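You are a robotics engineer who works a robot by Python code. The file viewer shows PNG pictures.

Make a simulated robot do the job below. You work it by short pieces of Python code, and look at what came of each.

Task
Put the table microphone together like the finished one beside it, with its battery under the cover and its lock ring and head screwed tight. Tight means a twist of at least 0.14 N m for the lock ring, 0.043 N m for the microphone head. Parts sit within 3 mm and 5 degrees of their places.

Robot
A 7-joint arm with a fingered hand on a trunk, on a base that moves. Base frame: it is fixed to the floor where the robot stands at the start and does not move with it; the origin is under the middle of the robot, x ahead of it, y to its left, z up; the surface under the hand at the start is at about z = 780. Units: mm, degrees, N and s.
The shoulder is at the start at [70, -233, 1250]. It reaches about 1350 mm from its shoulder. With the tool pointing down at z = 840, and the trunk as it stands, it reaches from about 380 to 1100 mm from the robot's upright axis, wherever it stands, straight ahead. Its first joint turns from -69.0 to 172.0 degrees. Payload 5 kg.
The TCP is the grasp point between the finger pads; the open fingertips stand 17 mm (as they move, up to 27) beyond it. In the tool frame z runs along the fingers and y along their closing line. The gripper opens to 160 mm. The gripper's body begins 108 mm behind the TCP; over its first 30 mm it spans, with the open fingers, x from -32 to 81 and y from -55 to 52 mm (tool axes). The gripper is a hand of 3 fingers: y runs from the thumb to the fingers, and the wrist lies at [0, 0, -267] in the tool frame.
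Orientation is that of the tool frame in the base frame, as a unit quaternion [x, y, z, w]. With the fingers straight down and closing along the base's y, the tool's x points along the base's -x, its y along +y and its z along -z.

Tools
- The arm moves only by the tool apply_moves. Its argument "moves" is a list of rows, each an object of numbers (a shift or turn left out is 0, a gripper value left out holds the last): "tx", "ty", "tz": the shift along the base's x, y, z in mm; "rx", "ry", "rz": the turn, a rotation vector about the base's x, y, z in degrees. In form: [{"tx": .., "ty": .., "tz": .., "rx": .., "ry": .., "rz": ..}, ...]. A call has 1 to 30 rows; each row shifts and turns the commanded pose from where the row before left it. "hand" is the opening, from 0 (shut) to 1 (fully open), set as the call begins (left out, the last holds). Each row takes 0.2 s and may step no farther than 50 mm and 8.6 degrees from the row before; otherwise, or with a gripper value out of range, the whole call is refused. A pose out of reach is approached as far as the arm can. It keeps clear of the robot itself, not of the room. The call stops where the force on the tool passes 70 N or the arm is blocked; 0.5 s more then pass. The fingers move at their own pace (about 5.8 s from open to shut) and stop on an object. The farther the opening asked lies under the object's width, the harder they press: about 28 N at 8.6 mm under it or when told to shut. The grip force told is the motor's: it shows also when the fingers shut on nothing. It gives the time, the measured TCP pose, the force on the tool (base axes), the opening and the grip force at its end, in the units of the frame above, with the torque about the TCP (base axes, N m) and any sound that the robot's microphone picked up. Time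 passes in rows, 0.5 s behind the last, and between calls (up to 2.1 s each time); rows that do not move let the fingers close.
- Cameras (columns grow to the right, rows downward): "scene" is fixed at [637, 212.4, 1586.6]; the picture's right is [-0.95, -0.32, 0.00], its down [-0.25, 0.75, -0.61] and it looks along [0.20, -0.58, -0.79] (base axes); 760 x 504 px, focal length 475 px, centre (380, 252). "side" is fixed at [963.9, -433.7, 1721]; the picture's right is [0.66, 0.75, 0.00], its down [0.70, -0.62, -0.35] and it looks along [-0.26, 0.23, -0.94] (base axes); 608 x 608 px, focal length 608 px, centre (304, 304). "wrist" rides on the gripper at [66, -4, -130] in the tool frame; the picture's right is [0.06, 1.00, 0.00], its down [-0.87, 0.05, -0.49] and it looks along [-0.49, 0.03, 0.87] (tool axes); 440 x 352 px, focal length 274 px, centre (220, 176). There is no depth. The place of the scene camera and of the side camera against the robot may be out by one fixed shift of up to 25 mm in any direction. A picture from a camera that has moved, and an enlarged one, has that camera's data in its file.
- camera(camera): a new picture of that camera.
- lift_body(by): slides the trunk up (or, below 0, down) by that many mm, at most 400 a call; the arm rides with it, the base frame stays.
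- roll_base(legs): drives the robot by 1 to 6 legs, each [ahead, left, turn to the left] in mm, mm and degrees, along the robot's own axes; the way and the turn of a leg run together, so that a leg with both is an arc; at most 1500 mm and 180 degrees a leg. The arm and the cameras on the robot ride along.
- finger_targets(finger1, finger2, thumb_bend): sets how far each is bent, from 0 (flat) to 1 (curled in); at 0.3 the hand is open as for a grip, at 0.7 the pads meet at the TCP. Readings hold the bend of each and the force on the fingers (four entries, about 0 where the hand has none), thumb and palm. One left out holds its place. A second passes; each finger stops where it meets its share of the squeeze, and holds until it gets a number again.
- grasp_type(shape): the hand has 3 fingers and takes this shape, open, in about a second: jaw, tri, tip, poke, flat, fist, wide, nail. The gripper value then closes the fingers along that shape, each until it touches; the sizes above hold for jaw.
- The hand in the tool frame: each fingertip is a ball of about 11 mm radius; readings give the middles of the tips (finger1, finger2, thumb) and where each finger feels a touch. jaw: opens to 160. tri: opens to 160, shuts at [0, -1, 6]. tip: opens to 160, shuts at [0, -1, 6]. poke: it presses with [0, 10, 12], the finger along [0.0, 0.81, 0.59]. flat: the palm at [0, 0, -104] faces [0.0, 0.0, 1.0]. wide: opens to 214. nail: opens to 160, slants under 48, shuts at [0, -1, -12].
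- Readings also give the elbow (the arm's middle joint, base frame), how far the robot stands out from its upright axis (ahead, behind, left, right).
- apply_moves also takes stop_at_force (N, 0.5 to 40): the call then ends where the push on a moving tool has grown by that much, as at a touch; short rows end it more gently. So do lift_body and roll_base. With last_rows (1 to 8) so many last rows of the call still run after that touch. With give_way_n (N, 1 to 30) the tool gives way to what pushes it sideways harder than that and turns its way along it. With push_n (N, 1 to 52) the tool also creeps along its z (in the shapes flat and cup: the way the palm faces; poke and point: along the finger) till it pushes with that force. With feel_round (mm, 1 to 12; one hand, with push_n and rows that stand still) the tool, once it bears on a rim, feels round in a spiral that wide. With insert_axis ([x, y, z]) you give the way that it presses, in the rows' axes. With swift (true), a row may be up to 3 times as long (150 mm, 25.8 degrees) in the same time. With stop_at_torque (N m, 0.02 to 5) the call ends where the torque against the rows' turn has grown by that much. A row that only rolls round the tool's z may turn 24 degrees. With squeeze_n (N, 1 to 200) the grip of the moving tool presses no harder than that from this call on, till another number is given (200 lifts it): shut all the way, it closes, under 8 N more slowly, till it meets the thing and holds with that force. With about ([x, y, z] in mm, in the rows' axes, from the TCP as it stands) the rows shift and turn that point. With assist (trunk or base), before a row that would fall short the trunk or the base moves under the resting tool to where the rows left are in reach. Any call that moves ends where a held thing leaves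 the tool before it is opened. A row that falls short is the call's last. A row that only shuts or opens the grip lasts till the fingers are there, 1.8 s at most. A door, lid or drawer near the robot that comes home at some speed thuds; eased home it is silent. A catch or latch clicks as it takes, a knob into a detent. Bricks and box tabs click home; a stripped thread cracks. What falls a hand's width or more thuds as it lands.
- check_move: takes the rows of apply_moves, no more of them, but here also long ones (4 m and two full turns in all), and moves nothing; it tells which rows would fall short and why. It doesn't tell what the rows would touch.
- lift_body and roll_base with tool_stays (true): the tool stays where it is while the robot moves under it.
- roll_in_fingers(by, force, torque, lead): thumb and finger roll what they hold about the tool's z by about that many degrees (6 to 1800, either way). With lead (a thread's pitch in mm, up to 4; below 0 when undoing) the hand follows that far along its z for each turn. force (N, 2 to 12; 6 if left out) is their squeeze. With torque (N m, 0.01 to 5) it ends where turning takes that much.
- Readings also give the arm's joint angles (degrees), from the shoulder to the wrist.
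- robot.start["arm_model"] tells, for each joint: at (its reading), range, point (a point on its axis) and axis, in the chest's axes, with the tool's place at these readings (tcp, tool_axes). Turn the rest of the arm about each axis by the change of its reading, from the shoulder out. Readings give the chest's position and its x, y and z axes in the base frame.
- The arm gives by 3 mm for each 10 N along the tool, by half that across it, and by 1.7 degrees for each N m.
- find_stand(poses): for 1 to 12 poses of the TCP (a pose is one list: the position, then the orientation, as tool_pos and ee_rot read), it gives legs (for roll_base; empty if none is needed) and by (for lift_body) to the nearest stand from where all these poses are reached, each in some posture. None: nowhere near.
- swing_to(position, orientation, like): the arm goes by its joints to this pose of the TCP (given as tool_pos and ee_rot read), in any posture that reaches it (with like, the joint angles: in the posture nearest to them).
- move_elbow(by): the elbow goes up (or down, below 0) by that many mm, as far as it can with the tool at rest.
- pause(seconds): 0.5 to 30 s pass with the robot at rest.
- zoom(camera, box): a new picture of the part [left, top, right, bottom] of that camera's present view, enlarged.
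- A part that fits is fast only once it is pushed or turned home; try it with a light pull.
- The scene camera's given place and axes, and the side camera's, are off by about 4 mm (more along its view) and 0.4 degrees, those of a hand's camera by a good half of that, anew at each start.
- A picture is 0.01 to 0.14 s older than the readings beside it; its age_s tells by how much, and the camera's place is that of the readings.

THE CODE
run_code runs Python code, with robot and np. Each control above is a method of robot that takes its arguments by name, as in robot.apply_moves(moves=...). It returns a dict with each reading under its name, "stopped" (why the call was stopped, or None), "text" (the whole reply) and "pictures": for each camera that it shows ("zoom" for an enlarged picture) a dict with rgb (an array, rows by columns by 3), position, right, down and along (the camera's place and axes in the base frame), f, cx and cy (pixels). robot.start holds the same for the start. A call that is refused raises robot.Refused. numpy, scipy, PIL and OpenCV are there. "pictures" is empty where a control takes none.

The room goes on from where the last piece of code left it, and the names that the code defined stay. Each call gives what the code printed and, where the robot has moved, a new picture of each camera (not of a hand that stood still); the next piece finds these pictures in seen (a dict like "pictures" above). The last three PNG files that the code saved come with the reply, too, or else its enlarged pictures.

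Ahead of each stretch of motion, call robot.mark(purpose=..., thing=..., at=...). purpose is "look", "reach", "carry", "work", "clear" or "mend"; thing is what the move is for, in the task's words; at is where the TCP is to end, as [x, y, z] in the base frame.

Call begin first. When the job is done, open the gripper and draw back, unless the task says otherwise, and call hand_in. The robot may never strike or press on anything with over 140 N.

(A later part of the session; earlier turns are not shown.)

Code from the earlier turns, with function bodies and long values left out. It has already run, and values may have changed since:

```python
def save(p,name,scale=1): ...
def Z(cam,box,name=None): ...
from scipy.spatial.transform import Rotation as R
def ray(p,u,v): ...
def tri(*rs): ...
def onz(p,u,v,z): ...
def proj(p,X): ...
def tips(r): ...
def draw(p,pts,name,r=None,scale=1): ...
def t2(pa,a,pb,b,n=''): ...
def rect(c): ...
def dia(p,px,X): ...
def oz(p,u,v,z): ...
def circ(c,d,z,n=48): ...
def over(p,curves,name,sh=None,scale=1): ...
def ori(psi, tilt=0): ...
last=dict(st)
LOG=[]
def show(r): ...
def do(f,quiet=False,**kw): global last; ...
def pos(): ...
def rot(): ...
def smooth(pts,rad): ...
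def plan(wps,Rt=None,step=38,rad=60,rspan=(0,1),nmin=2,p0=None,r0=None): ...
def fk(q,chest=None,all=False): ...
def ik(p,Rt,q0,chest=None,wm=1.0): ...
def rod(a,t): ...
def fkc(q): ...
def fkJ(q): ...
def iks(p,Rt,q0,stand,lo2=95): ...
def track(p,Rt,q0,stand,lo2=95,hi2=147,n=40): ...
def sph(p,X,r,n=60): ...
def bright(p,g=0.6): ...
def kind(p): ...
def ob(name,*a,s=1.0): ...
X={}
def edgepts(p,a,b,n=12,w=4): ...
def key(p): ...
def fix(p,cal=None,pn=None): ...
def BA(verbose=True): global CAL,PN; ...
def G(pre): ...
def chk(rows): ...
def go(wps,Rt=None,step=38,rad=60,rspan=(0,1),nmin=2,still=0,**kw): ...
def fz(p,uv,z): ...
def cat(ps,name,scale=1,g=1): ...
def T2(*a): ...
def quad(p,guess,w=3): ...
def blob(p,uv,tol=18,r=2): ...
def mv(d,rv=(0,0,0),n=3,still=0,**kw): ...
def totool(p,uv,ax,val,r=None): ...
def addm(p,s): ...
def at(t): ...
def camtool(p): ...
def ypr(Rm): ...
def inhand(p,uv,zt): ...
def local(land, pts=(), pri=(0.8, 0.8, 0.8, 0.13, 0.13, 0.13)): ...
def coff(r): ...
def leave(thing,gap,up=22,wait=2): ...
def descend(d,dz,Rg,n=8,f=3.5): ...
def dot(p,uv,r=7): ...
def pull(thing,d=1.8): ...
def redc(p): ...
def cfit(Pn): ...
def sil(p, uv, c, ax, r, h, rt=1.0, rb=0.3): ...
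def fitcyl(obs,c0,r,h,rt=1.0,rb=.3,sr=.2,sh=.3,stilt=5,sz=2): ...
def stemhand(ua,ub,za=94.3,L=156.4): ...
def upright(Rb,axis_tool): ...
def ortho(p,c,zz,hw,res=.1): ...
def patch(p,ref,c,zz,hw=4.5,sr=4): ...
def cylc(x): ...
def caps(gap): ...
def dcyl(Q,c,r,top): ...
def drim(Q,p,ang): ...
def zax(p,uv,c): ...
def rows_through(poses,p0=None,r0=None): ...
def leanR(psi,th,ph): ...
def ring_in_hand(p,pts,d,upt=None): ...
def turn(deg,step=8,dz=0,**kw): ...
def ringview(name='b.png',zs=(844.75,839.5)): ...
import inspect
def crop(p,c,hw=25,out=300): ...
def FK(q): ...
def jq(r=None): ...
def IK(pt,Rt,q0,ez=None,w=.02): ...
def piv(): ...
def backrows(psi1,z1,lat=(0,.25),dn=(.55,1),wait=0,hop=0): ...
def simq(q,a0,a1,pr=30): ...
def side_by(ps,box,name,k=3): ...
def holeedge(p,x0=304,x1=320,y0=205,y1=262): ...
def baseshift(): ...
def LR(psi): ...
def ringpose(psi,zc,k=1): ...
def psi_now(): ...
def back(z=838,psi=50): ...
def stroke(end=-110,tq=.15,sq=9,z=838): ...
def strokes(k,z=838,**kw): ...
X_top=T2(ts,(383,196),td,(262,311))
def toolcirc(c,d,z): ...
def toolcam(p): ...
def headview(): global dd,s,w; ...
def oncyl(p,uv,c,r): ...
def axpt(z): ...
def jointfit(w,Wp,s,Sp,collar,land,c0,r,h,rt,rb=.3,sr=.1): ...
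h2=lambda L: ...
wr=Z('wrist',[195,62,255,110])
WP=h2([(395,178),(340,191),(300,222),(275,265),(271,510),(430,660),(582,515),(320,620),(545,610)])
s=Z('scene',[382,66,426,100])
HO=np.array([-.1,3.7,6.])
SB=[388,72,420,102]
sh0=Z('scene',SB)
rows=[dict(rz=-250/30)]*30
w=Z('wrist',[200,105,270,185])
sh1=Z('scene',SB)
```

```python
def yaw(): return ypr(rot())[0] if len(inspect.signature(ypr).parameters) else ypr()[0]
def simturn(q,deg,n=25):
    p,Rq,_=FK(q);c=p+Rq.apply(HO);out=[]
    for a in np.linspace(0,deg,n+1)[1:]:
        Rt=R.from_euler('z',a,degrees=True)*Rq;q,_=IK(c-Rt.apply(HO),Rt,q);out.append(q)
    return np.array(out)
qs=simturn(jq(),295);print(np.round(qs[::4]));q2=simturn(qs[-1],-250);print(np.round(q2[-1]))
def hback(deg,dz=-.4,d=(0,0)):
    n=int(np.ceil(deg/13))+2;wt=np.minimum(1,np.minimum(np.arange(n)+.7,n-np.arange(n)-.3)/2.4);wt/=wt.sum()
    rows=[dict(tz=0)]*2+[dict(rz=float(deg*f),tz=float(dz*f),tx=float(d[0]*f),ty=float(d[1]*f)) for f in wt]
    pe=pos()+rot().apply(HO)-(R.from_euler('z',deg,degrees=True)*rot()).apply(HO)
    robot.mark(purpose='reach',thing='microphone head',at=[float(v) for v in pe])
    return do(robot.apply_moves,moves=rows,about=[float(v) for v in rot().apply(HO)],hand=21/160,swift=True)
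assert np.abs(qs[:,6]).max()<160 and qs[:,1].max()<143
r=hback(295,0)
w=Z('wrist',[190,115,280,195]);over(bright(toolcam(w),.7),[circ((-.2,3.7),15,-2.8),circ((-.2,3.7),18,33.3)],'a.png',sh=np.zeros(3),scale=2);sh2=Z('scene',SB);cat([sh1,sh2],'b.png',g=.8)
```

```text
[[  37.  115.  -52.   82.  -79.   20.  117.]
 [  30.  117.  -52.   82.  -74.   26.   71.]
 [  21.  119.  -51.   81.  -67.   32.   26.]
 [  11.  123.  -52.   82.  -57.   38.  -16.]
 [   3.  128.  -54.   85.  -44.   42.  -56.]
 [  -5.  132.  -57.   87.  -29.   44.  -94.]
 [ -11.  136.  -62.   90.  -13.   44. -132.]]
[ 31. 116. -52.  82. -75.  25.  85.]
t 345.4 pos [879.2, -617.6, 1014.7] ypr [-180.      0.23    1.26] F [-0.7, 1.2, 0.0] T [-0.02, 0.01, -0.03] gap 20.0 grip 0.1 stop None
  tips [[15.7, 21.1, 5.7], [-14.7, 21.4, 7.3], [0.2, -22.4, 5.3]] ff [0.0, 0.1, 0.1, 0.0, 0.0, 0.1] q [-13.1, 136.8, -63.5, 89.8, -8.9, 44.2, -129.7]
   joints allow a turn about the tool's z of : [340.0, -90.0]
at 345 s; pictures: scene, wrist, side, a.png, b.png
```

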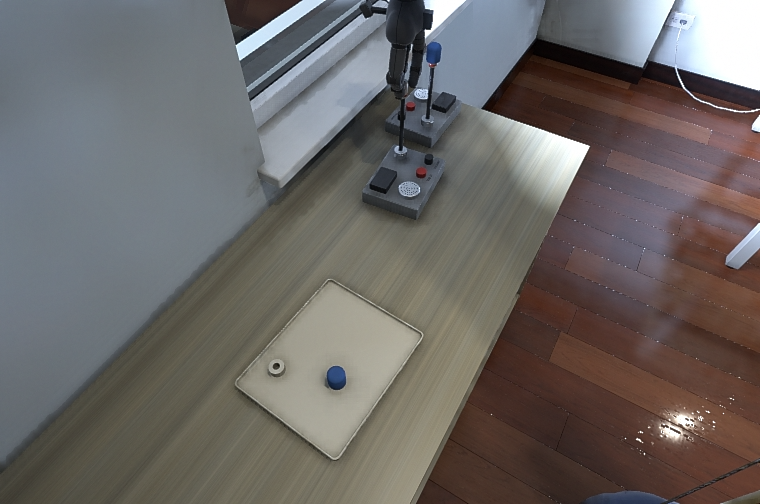

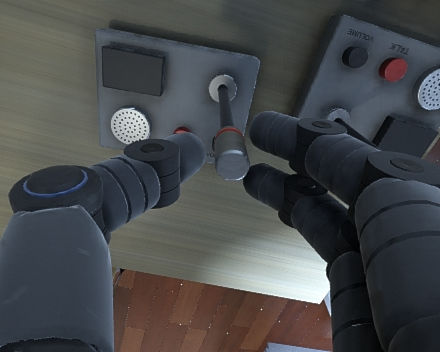

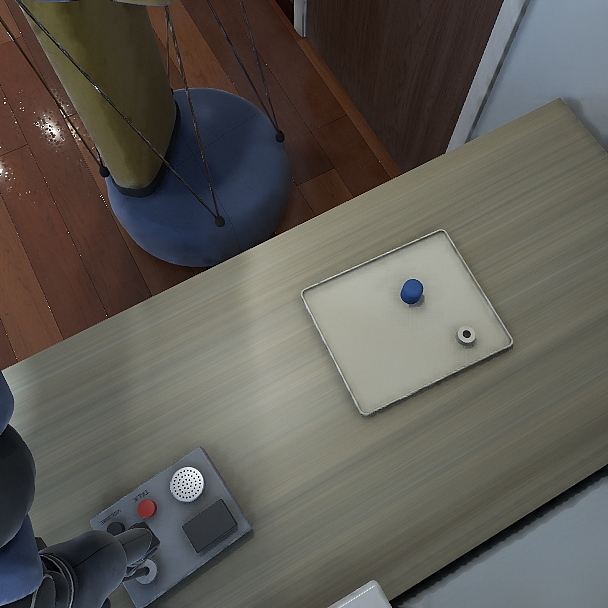

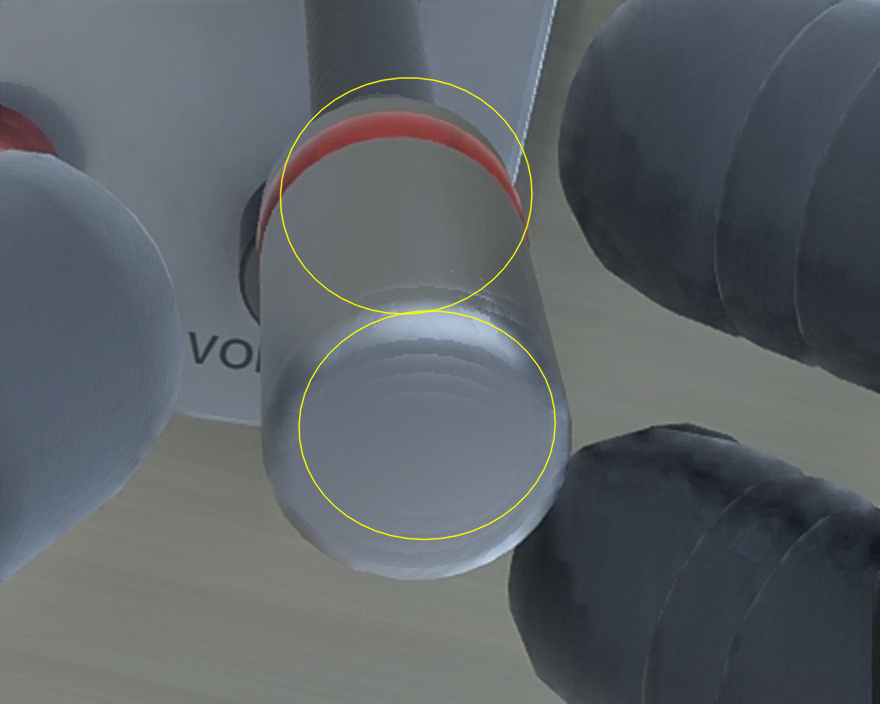

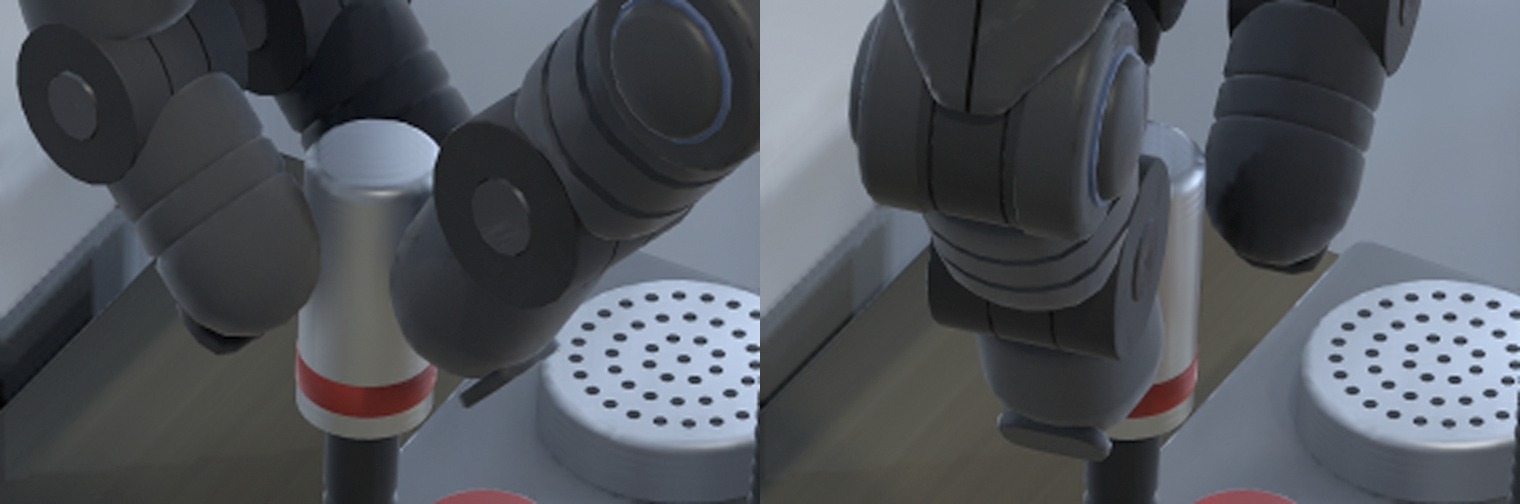

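```python
def headedge(p):
    g=p['rgb'][425:475,352:378].astype(float).mean((1,2));d=-np.diff(g);i=d.argmax();w_=np.clip(d[max(i-4,0):i+5],0,None);return round(425.5+(w_*np.arange(max(i-4,0),max(i-4,0)+len(w_))).sum()/w_.sum(),2)
def hstroke(deg=-252,sq=3.5,tq=.045,d=(0,0)):
    pe=pos()+rot().apply(HO)-(R.from_euler('z',deg,degrees=True)*rot()).apply(HO)
    robot.mark(purpose='work',thing='microphone head',at=[float(v) for v in pe])
    r=do(robot.apply_moves,moves=[dict(tx=float(d[0]),ty=float(d[1]))]+[dict(tz=0)]*3,hand=0,squeeze_n=sq,give_way_n=1.5,quiet=True)
    print('grip',r['finger_gap'],r['finger forces'])
    r=do(robot.apply_moves,moves=[dict(rz=deg/30)]*30,about=[float(v) for v in rot().apply(HO)],give_way_n=1.5,stop_at_torque=tq)
    s=Z('scene',SB);print('edge',headedge(s),baseshift());return s
print(headedge(sh0),headedge(sh1))
sh3=hstroke(d=rot().apply([-.3,-.6,0]));cat([sh1,sh3],'b.png',g=.8)
```

```text
435.22 438.56
grip 7.0 [1.3, 1.9, 0.0, 0.0, 3.4, 0.0]
t 353.4 pos [875.8, -622.1, 1012.8] ypr [-72.18   0.29   0.78] F [-2.6, -0.6, -1.0] T [0.0, 0.03, 0.01] gap 5.7 grip 3.3 stop None
  tips [[15.4, 13.8, 6.3], [-15.1, 12.9, 6.4], [-0.4, -15.4, 5.4]] ff [2.2, 1.1, 0.1, 0.1, 3.9, 0.0] q [31.0, 116.6, -51.7, 82.0, -74.5, 24.7, 87.4]
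   touch : [[7.5, 10.3, 6.9], [-8.5, 8.2, 6.5], [-0.1, -4.4, 5.5]]
   joints allow a turn about the tool's z of : [90.0, -340.0]
edge 442.98 (array([0., 0.]), 0.99)
at 353 s; pictures: scene, wrist, side, b.png
```

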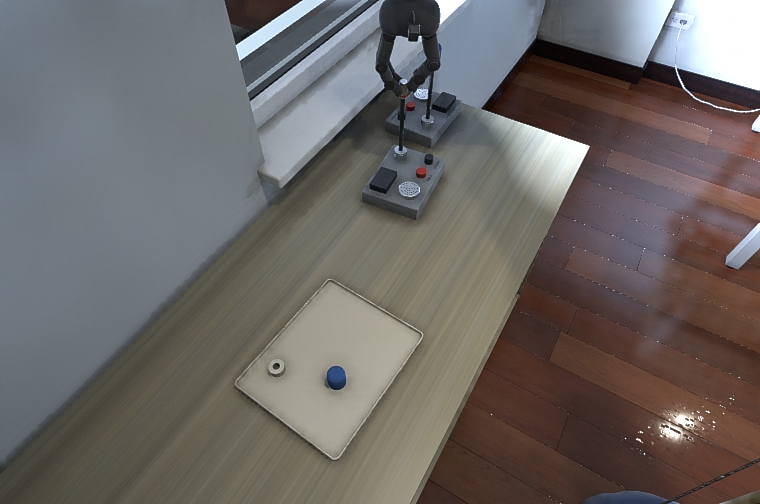

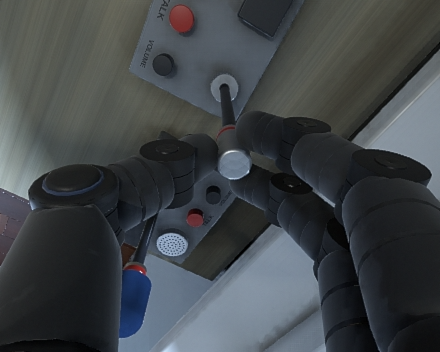

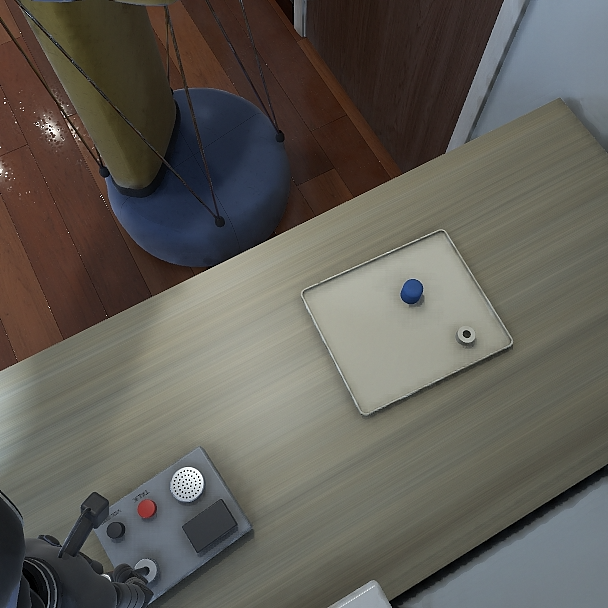

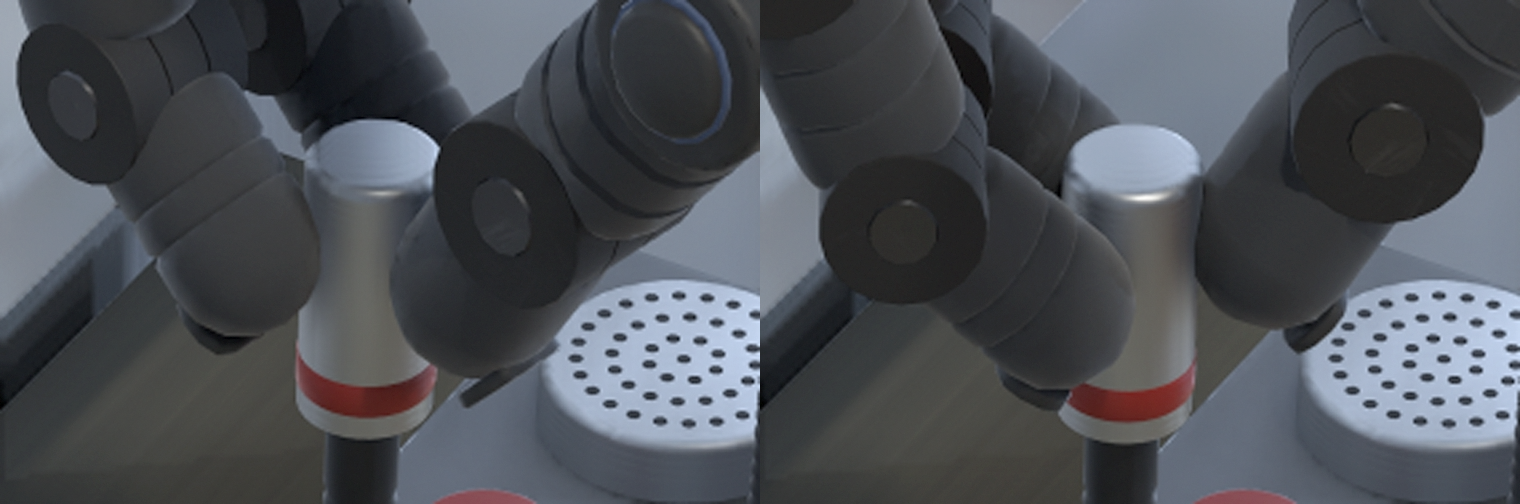

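```python
def bandoff():
    w=Z('wrist',[190,115,280,195]);a=w['rgb'][25:150,112:300].astype(float);m=(a[...,0]>1.45*a[...,1])&(a[...,0]>35)
    ys,xs=np.nonzero(m);xc=(np.percentile(xs,2)+np.percentile(xs,98))/2;yc=ys[np.abs(xs-xc)<8].mean()
    return np.array([-(yc+25-57)/6.8,(xc+112-202)/7.3,0]),w
HE=[442.98]
def hstrokes(k):
    for i in range(k):
        r=hback(252,0);o,w=bandoff();print('off',o)
        if r['stopped'] or np.abs(o).max()>2.2: save(w,'a.png');print('halt');return
        s=hstroke(d=rot().apply(o*[.6,1,0]) if np.abs(o).max()>.5 else (0,0));HE.append(headedge(s));save(bright(s,.8),'b.png')
        if last['stopped'] or HE[-1]-HE[-2]<3.2: print('halt');return
hstrokes(2)
```

```text
t 359.5 pos [879.1, -617.8, 1014.3] ypr [-179.77    0.11    1.03] F [0.0, 0.5, -0.7] T [-0.03, -0.01, 0.02] gap 19.2 grip 0.1 stop None
  tips [[14.8, 20.9, 6.1], [-14.4, 20.9, 6.4], [0.0, -23.0, 5.1]] ff [0.1, 0.1, 0.0, 0.0, 0.0, 0.0] q [-15.6, 137.6, -65.0, 89.8, -3.5, 44.4, -126.8]
   joints allow a turn about the tool's z of : [340.0, -90.0]
off [-0.38 -1.58  0.  ]
grip 6.4 [1.4, 1.8, 0.0, 0.0, 3.7, 0.1]
t 367.1 pos [874.9, -621.8, 1013.3] ypr [-71.77   0.35   0.88] F [-2.2, -0.7, 0.2] T [-0.02, 0.0, 0.01] gap 4.6 grip 3.2 stop None
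  tips [[14.7, 13.2, 5.8], [-14.7, 13.3, 7.6], [-0.7, -15.0, 5.2]] ff [2.1, 1.9, 0.0, 0.1, 4.2, 0.1] q [29.2, 117.3, -51.8, 82.4, -72.6, 26.1, 87.8]
   touch : [[8.0, 7.3, 6.0], [-8.5, 7.6, 7.5], [-0.3, -5.2, 5.2]]
   joints allow a turn about the tool's z of : [90.0, -340.0]
edge 447.58 (array([0., 0.]), 0.99)
t 373.2 pos [878.4, -616.5, 1013.7] ypr [-179.77    0.11    0.92] F [0.1, 0.1, -0.3] T [0.01, -0.01, 0.02] gap 20.9 grip 0.0 stop None
  tips [[15.2, 20.6, 5.6], [-15.3, 21.2, 6.9], [0.2, -22.4, 5.3]] ff [0.1, 0.0, 0.0, 0.0, 0.0, 0.1] q [-17.0, 138.2, -65.7, 89.8, -0.7, 44.7, -125.2]
   joints allow a turn about the tool's z of : [340.0, -90.0]
off [ 0.14 -0.14  0.  ]
grip 7.8 [1.3, 1.6, 0.0, 0.0, 2.0, 0.1]
t 381.3 pos [875.5, -620.0, 1014.5] ypr [-72.18   0.26   0.94] F [-0.6, -0.8, -0.8] T [0.04, -0.01, 0.0] gap 7.9 grip 3.2 stop None
  tips [[15.1, 13.0, 6.0], [-15.4, 12.6, 5.6], [-0.3, -15.4, 3.3]] ff [1.5, 1.6, 0.0, 0.0, 2.9, 0.0] q [28.3, 117.8, -51.8, 82.8, -71.6, 26.5, 88.6]
   touch : [[6.7, 8.2, 6.6], [-8.0, 7.6, 6.4], [0.2, -6.3, 4.2]]
   joints allow a turn about the tool's z of : [90.0, -340.0]
edge 452.87 (array([0., 0.]), 0.99)
at 381 s; pictures: scene, wrist, side, b.png
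```

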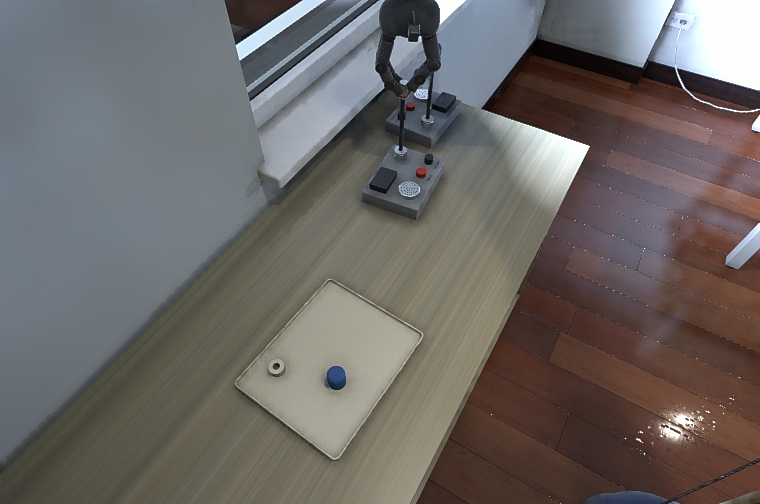

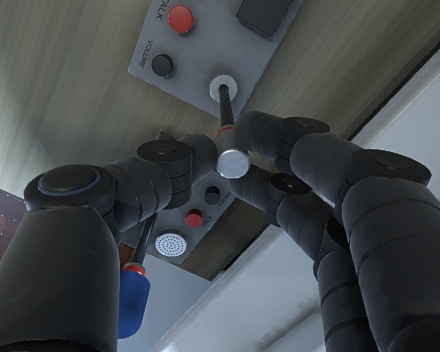

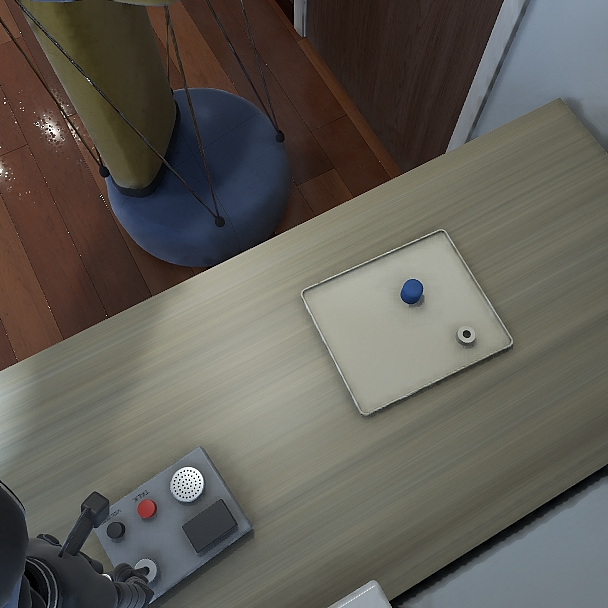

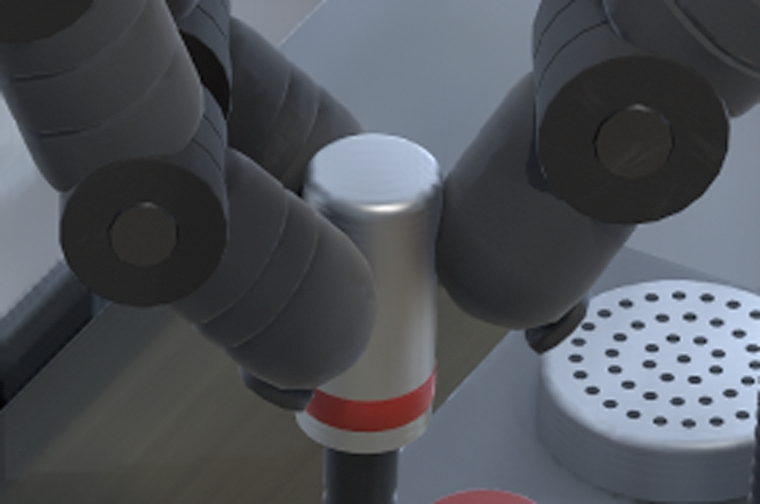

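```python
o=fix(sh3)['position'];dirn=(o-X_top)[:2];dirn/=np.linalg.norm(dirn);print(zax(sh3,(364,452.9),X_top[:2]+dirn*9))
r=hback(252,-1.2);o,w=bandoff();print('off',o);assert np.abs(o).max()<2.2
s=hstroke(d=rot().apply(o*[.6,1,0]) if np.abs(o).max()>.5 else (0,0),sq=4,tq=.04);HE.append(headedge(s));save(bright(s,.8),'b.png')
```

```text
(np.float64(984.7), 0.27)
t 387.4 pos [877.4, -616.3, 1013.3] ypr [179.89   0.     0.69] F [-0.3, -0.8, 0.0] T [0.0, 0.01, -0.02] gap 21.0 grip 0.0 stop None
  tips [[14.4, 21.7, 5.3], [-15.0, 21.0, 6.2], [0.5, -21.8, 5.7]] ff [0.0, 0.0, 0.0, 0.0, 0.0, 0.0] q [-17.4, 138.2, -66.0, 89.7, 0.3, 44.8, -124.5]
   joints allow a turn about the tool's z of : [340.0, -90.0]
off [0.25 0.27 0.  ]
grip 5.7 [1.2, 2.0, 0.0, 0.0, 3.0, 0.0]
t 395.3 pos [874.6, -621.7, 1013.4] ypr [-72.02   0.01   0.99] F [-2.4, -0.4, 0.2] T [0.0, -0.02, 0.02] gap 7.0 grip 3.9 stop None
  tips [[15.1, 13.0, 4.9], [-15.6, 12.2, 6.0], [-0.4, -15.1, 5.2]] ff [3.7, 1.7, 0.0, 0.1, 4.2, 0.0] q [27.9, 117.9, -51.9, 82.9, -71.1, 26.5, 88.8]
   touch : [[7.8, 7.7, 4.9], [-7.1, 8.6, 6.7], [0.9, -5.2, 4.8]]
   joints allow a turn about the tool's z of : [90.0, -340.0]
edge 453.18 (array([0., 0.]), 0.99)
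at 395 s; pictures: scene, wrist, side, b.png
```

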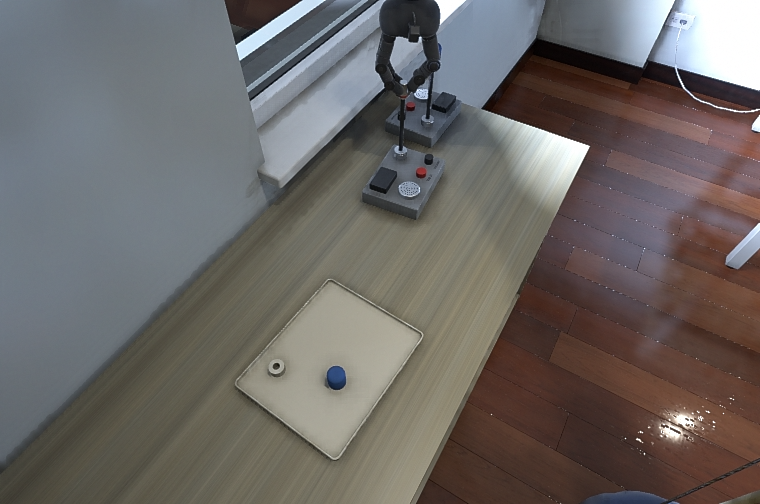

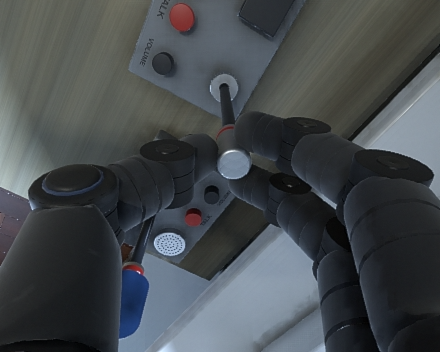

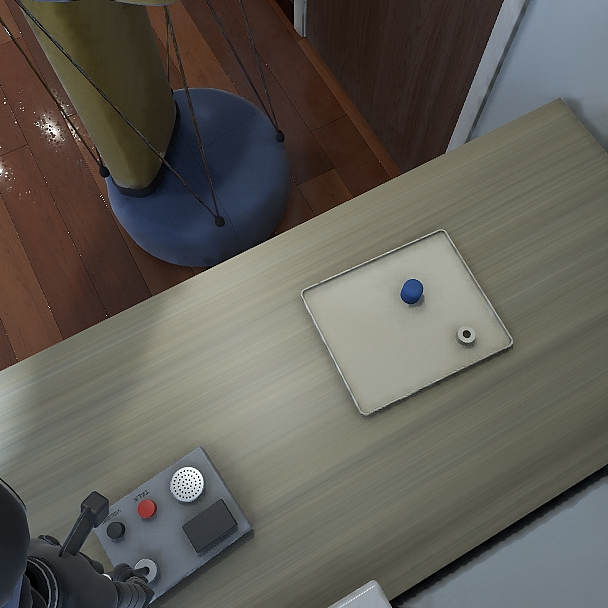

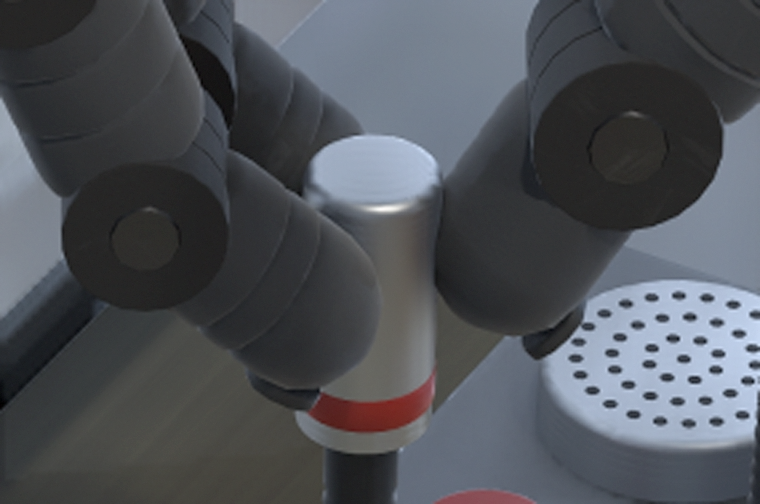

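```python
print([(r_['time_s'],k_,r_[k_]) for r_ in LOG[-45:] for k_ in r_ if 'sound' in k_ or 'heard' in k_ or 'microphone' in k_], any('crack' in r_['text'] for r_ in LOG))
robot.mark(purpose='work',thing='microphone head',at=[float(v) for v in pos()])
r=do(robot.apply_moves,moves=[dict(tz=0)]*2,hand=0,squeeze_n=10,give_way_n=1.5)
r=do(robot.apply_moves,moves=[dict(rz=-1.5)]*18,about=[float(v) for v in rot().apply(HO)],give_way_n=1.5,stop_at_torque=.05)
s=Z('scene',SB);print('edge',headedge(s),baseshift());save(bright(s,.8),'b.png');print(r['text'])
```

```text
[] False
t 395.9 pos [874.5, -621.8, 1013.3] ypr [-71.93   0.03   0.83] F [-1.2, -0.6, 0.4] T [0.02, -0.02, 0.02] gap 6.5 grip 9.8 stop None
  tips [[15.1, 13.0, 4.9], [-15.3, 12.6, 5.8], [-0.7, -14.3, 5.0]] ff [5.9, 3.3, 0.0, 0.1, 8.5, 0.0] q [27.9, 117.9, -51.9, 82.9, -71.1, 26.6, 88.6]
   mean force : [-2.01, -0.28, 0.29]
   touch : [[8.8, 8.6, 4.8], [-7.7, 7.6, 5.9], [0.9, -5.0, 6.0]]
   joints allow a turn about the tool's z of : [90.0, -340.0]
t 402.3 pos [873.9, -620.5, 1013.1] ypr [-98.76   0.15   0.88] F [-1.4, 2.8, -0.7] T [0.04, -0.03, 0.12] gap 6.1 grip 10.0 stop stopped in row 18: the torque grew by the amount asked; the commanded pose is now the measured one
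  tips [[15.4, 11.9, 4.7], [-14.6, 13.0, 6.0], [-0.7, -14.3, 5.0]] ff [9.3, 5.0, 0.1, 0.0, 8.3, 0.0] q [32.0, 116.4, -51.9, 82.7, -75.0, 23.5, 114.4]
   touch : [[8.2, 8.2, 4.7], [-8.2, 8.8, 5.8], [0.0, -4.1, 5.0]]
   joints allow a turn about the tool's z of : [60.0, -360.0]
   stopped in row 18 : the torque grew by the amount asked; the commanded pose is now the measured one
edge 453.02 (array([0., 0.]), 0.99)
time_s: 402.3
tool_pos: [873.9, -620.5, 1013.1]
ee_rot: [0.759, 0.651, 0.006, 0.005]
wrist_force: [-1.4, 2.8, -0.7]
torque: [0.04, -0.03, 0.12]
finger_gap: 6.1
finger_force: 10.0
shape: jaw
bend: [0.7, 0.69, 0.69]
finger forces: [9.3, 5.0, 0.1, 0.0, 8.3, 0.0]
fingertips: [[15.4, 11.9, 4.7], [-14.6, 13.0, 6.0], [-0.7, -14.3, 5.0]]
touch: [[8.2, 8.2, 4.7], [-8.2, 8.8, 5.8], [0.0, -4.1, 5.0]]
joint angles: [32.0, 116.4, -51.9, 82.7, -75.0, 23.5, 114.4]
elbow: [436.3, -613.5, 1453.5]
joints allow a turn about the tool's z of: [60.0, -360.0]
trunk travel left (down, up): [-641.0, 299.0]
robot x, y, heading: [1.4, -2.4, 37.6]
stands out: [390.0, 280.0, 280.0, 1090.0]
chest position: [6.0, -7.0, 1250.6]
chest axes: [[0.7924, 0.61, -0.001], [-0.61, 0.7923, 0.0069], [0.005, -0.0049, 1.0]]
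stopped in row 18: the torque grew by the amount asked; the commanded pose is now the measured one
at 402 s; pictures: scene, wrist, side, b.png
```

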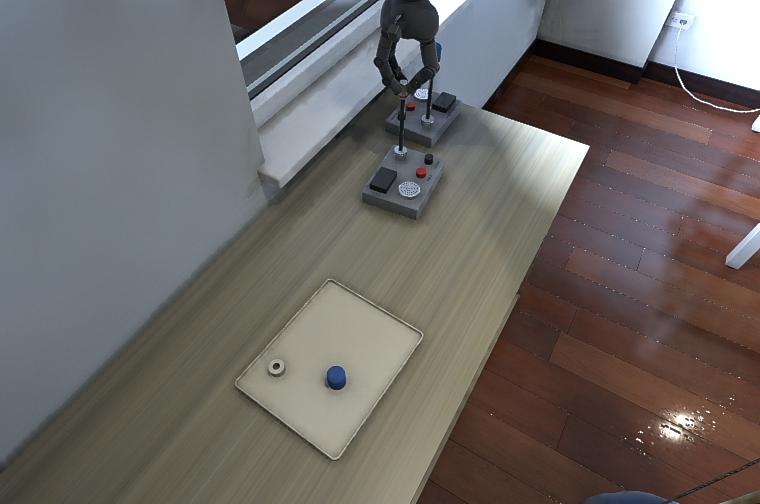

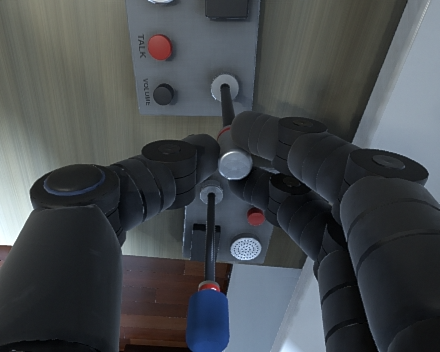

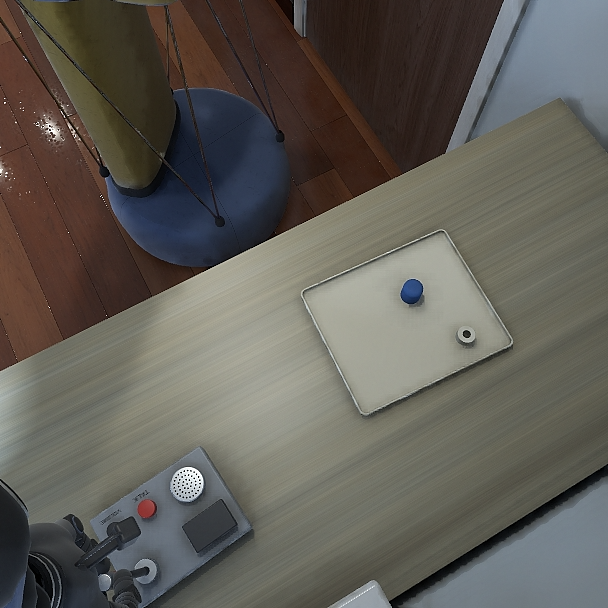

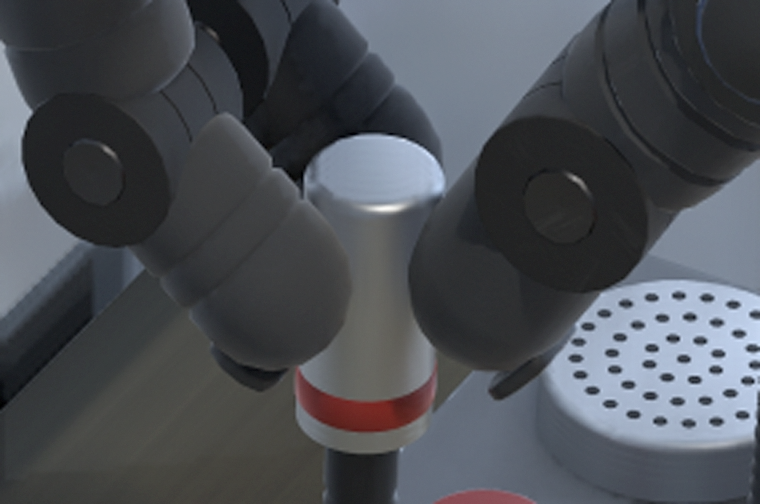

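```python
T=[last['torque'][2]]
for i in range(4):
    r=do(robot.pause,seconds=.5,quiet=True);T.append(r['torque'][2]);print(r['torque'],r['mean force'])
lever=rot().apply(HO)/1000;print(T,np.mean(T),'from side force',np.cross(lever,r['mean force'])[2])
U=[r_['torque'][2] for r_ in LOG[-60:] if r_.get('finger_force',9)<.5];print('unloaded',np.mean(U),np.std(U),len(U))
```

```text
[0.0, 0.01, 0.09] [-1.95, 2.3, 0.33]
[0.02, 0.02, 0.11] [-2.27, 2.49, 0.25]
[0.05, 0.04, 0.11] [-1.74, 2.41, -0.3]
[0.04, 0.0, 0.07] [-1.62, 2.61, 0.32]
[0.12, 0.09, 0.11, 0.11, 0.07] 0.1 from side force 0.008677196627207751
unloaded -0.004210526315789473 0.02255187924803005 19
at 404 s; pictures: scene, wrist, side
```

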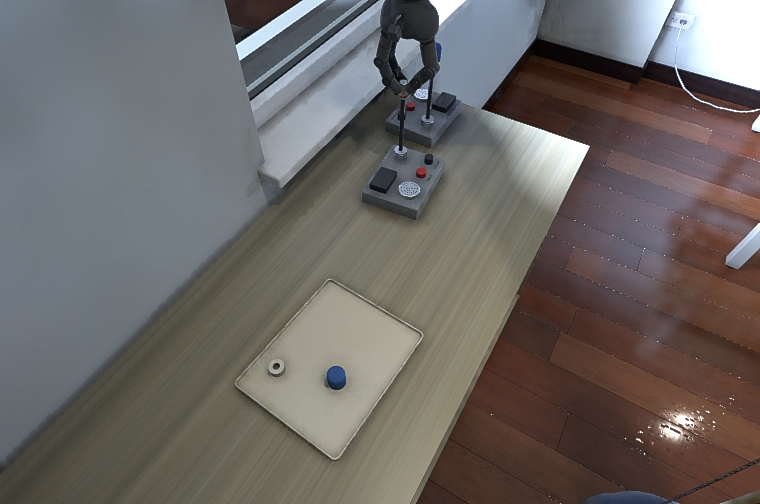

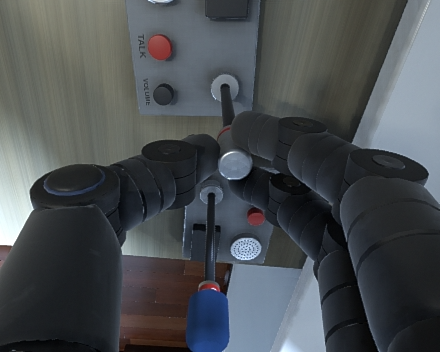

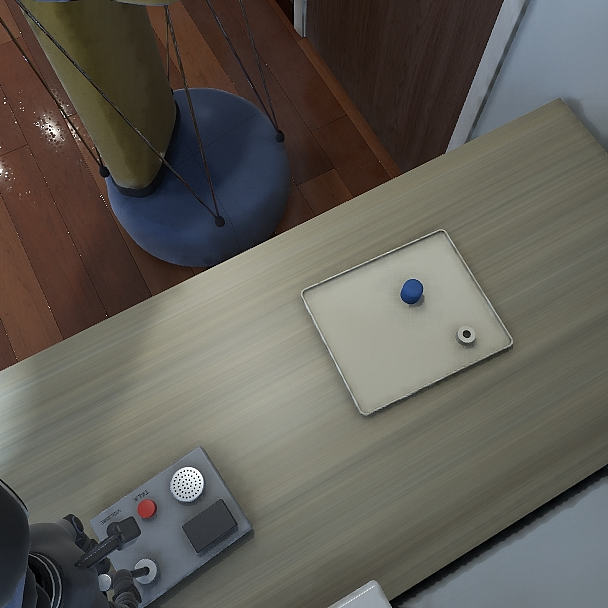

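```python
wf=Z('wrist',[160,270,260,352]);save(bright(wf,.7),'b.png')
robot.mark(purpose='clear',thing='microphone head',at=[float(v) for v in pos()+[0,0,30]])
do(robot.apply_moves,quiet=True,moves=[dict(tz=0),dict(tz=0),dict(tz=4),dict(tz=10),dict(tz=16)],hand=44/160)
X['foam']=np.array([821.3,-65.3,818.5]);Rg=ori(30);FO=np.array([0,2.4,0]);pf=np.r_[X['foam'][:2],846]-Rg.apply(FO)
robot.mark(purpose='reach',thing='foam cover',at=[float(v) for v in pf])
r=go([pos()+[-3,25,25],pf+[12,-150,170],pf+[0,0,50],pf],Rg,rad=70,rspan=(.03,.95))
w=Z('wrist',[160,70,300,190]);over(bright(toolcam(w),.7),[circ(FO,32,846+1-783.3),circ(FO,32,846+1-811.5)],'a.png',sh=np.zeros(3),scale=2)
```

```text
t 410.9 pos [822.5, -66.1, 846.5] ypr [30.27  0.33  0.09] F [-0.7, 0.9, -0.9] T [0.02, -0.01, 0.0] gap 44.2 grip 0.0 stop None
  tips [[15.1, 32.7, 5.7], [-14.4, 33.5, 6.0], [0.0, -34.1, 4.9]] ff [0.0, 0.0, 0.0, 0.0, 0.0, 0.0] q [-38.7, 127.4, 7.0, 114.5, -45.3, 12.0, 52.2]
   joints allow a turn about the tool's z of : [120.0, -230.0]
at 411 s; pictures: scene, wrist, side, b.png, a.png
```

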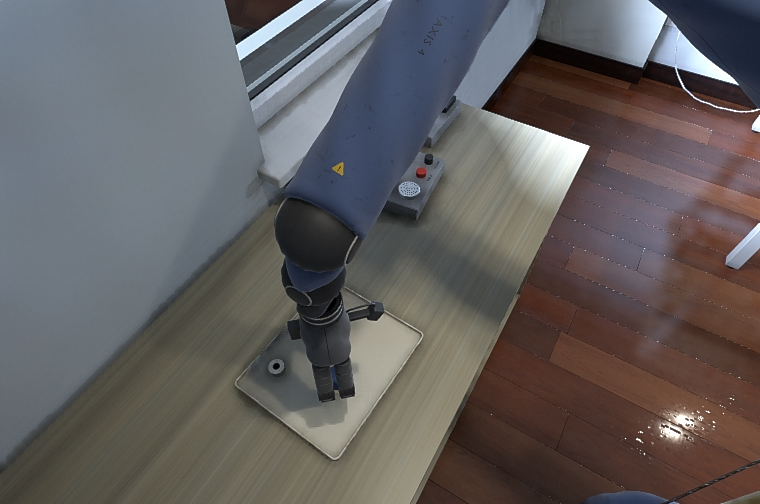

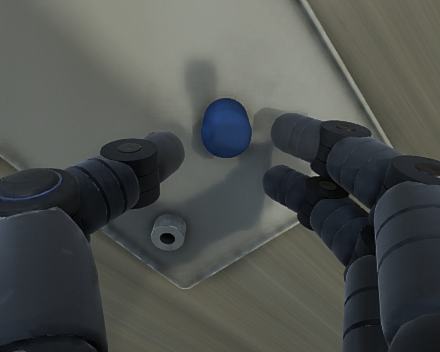

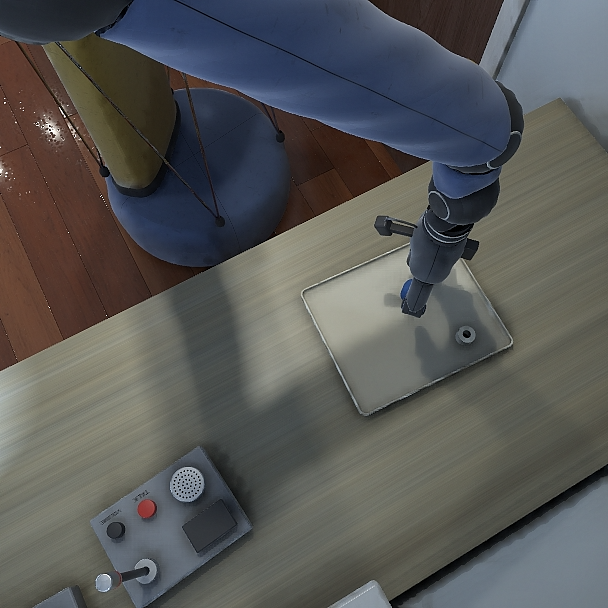

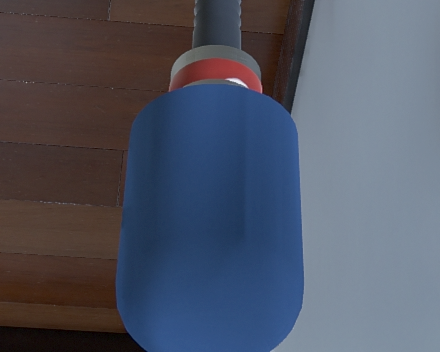

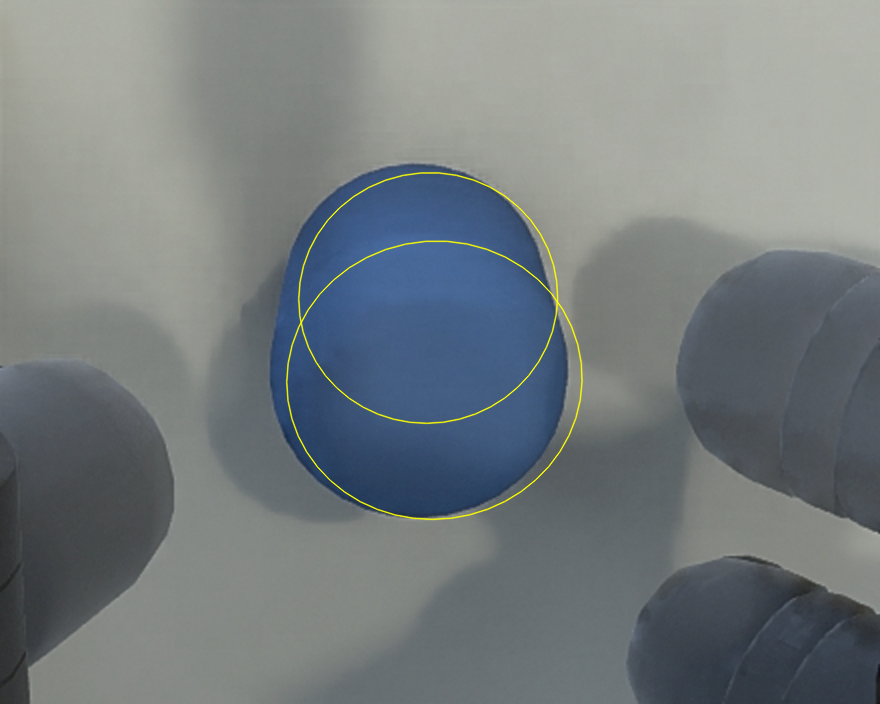

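```python
d=rot().apply([1.1,-1.7,0]);pg=pos()+[d[0],d[1],-38.3]
r=go([pg+[0,0,20],pg],Rg,step=13,rad=8,hand=38/160)
w=Z('wrist',[175,100,295,200]);over(bright(toolcam(w),.7),[circ(FO,32,25.7),circ(FO,32,-2.5)],'a.png',sh=np.zeros(3),scale=2)
```

```text
t 412.3 pos [822.4, -68.5, 809.2] ypr [30.13  0.03 -0.11] F [0.7, -0.3, -0.6] T [0.03, 0.02, -0.01] gap 37.3 grip 0.2 stop None
  tips [[15.2, 29.1, 7.4], [-15.1, 29.4, 5.4], [0.6, -30.5, 4.9]] ff [0.1, 0.0, 0.1, 0.0, 0.0, 0.0] q [-43.1, 126.7, 7.7, 113.6, -43.0, 8.9, 52.0]
   joints allow a turn about the tool's z of : [120.0, -230.0]
at 412 s; pictures: scene, wrist, side, a.png
```

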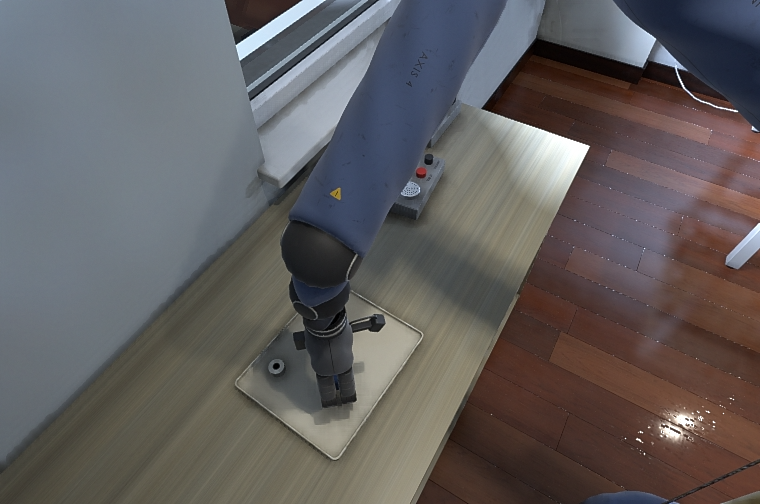

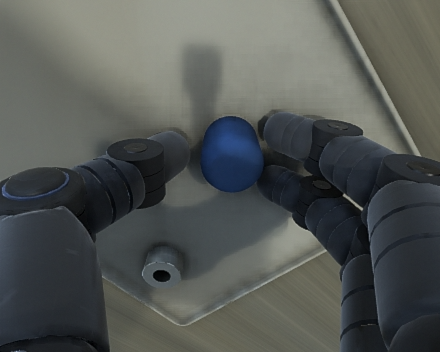

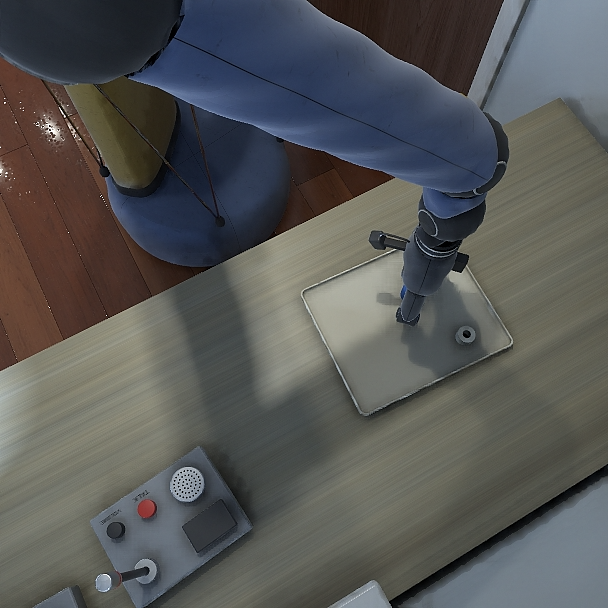

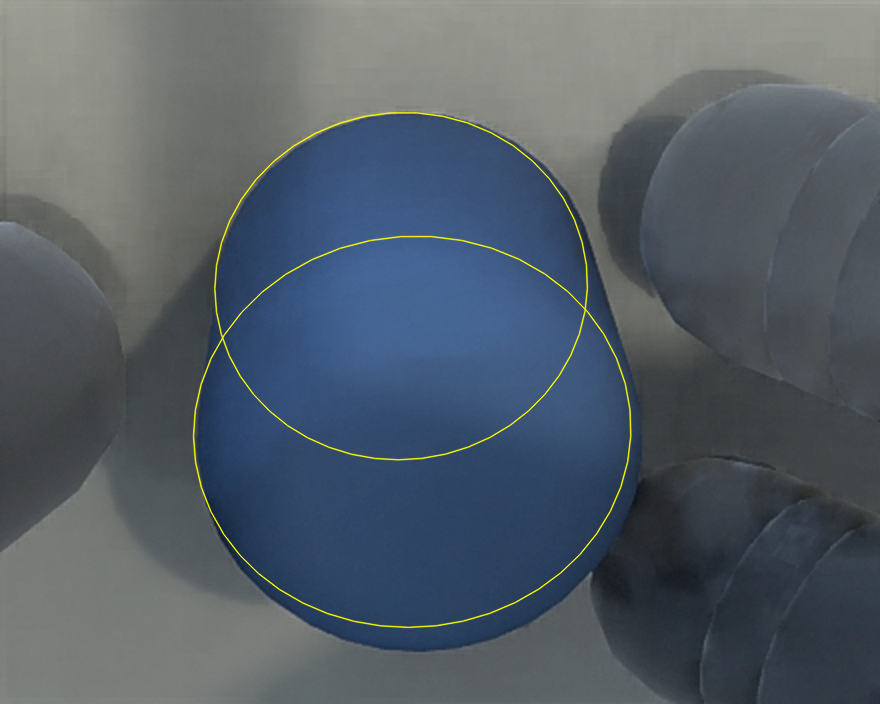

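```python
r=do(robot.apply_moves,moves=[dict(tz=0)]*5,hand=0,squeeze_n=7)
ff=r['finger forces'];assert min(ff[0],ff[1],ff[4])>1.5 and r['finger_gap']>18
Rh=ori(135);FO=np.array([0,2.8,0]);pt=np.array([878.3,-620.1,1049.3])-Rh.apply(FO)
robot.mark(purpose='carry',thing='foam cover',at=[float(v) for v in pt-[0,0,36]])
p0=np.r_[X['foam'][:2],808.5]-Rg.apply(FO);rows=plan([p0+[0,0,110],pt+[-10,80,32],pt+[0,0,22],pt],Rh,step=38,rad=55,rspan=(.1,.9),p0=(p0+pos())/2);chk(rows)
r=do(robot.apply_moves,moves=rows)
def foamview():
    global w,s,wr
    w=Z('wrist',[175,100,295,200]);over(bright(toolcam(w),.7),[circ(FO,32,25.7)[:2]],'a.png',sh=np.zeros(3),scale=2)
    s=Z('scene',[378,56,432,100]);save(bright(s,.7),'b.png');wr=Z('wrist',[195,62,255,125]);cat([wr],'c.png',g=.8,scale=2)
foamview()
```

```text
t 414.3 pos [822.2, -68.5, 809.4] ypr [30.13  0.11  0.03] F [-0.2, 0.6, 0.4] T [-0.02, 0.0, -0.01] gap 22.4 grip 6.7 stop None
  tips [[14.6, 20.4, 5.7], [-15.3, 21.9, 6.2], [0.1, -22.2, 4.7]] ff [3.5, 2.7, 0.0, 0.1, 6.2, 0.0] q [-43.0, 126.7, 7.7, 113.6, -43.0, 8.9, 52.0]
   mean force : [-0.16, -0.14, -0.1]
   touch : [[11.6, 13.4, 5.5], [-9.9, 13.9, 6.1], [-1.9, -12.9, 3.5]]
   joints allow a turn about the tool's z of : [120.0, -230.0]
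t 419.0 pos [880.5, -620.1, 1048.3] ypr [134.72   0.     0.  ] F [0.3, -0.4, 0.0] T [-0.01, -0.03, 0.01] gap 22.0 grip 7.2 stop None
  tips [[14.6, 20.4, 5.7], [-15.3, 21.9, 6.2], [1.0, -22.5, 5.5]] ff [3.0, 3.2, 0.0, 0.1, 6.4, 0.1] q [-3.1, 134.2, -58.7, 87.2, -28.3, 46.2, -95.9]
   touch : [[10.0, 12.5, 5.3], [-10.4, 14.8, 6.2], [-0.7, -13.3, 3.8]]
   joints allow a turn about the tool's z of : [290.0, -130.0]
at 419 s; pictures: scene, wrist, side, a.png, b.png, c.png
```

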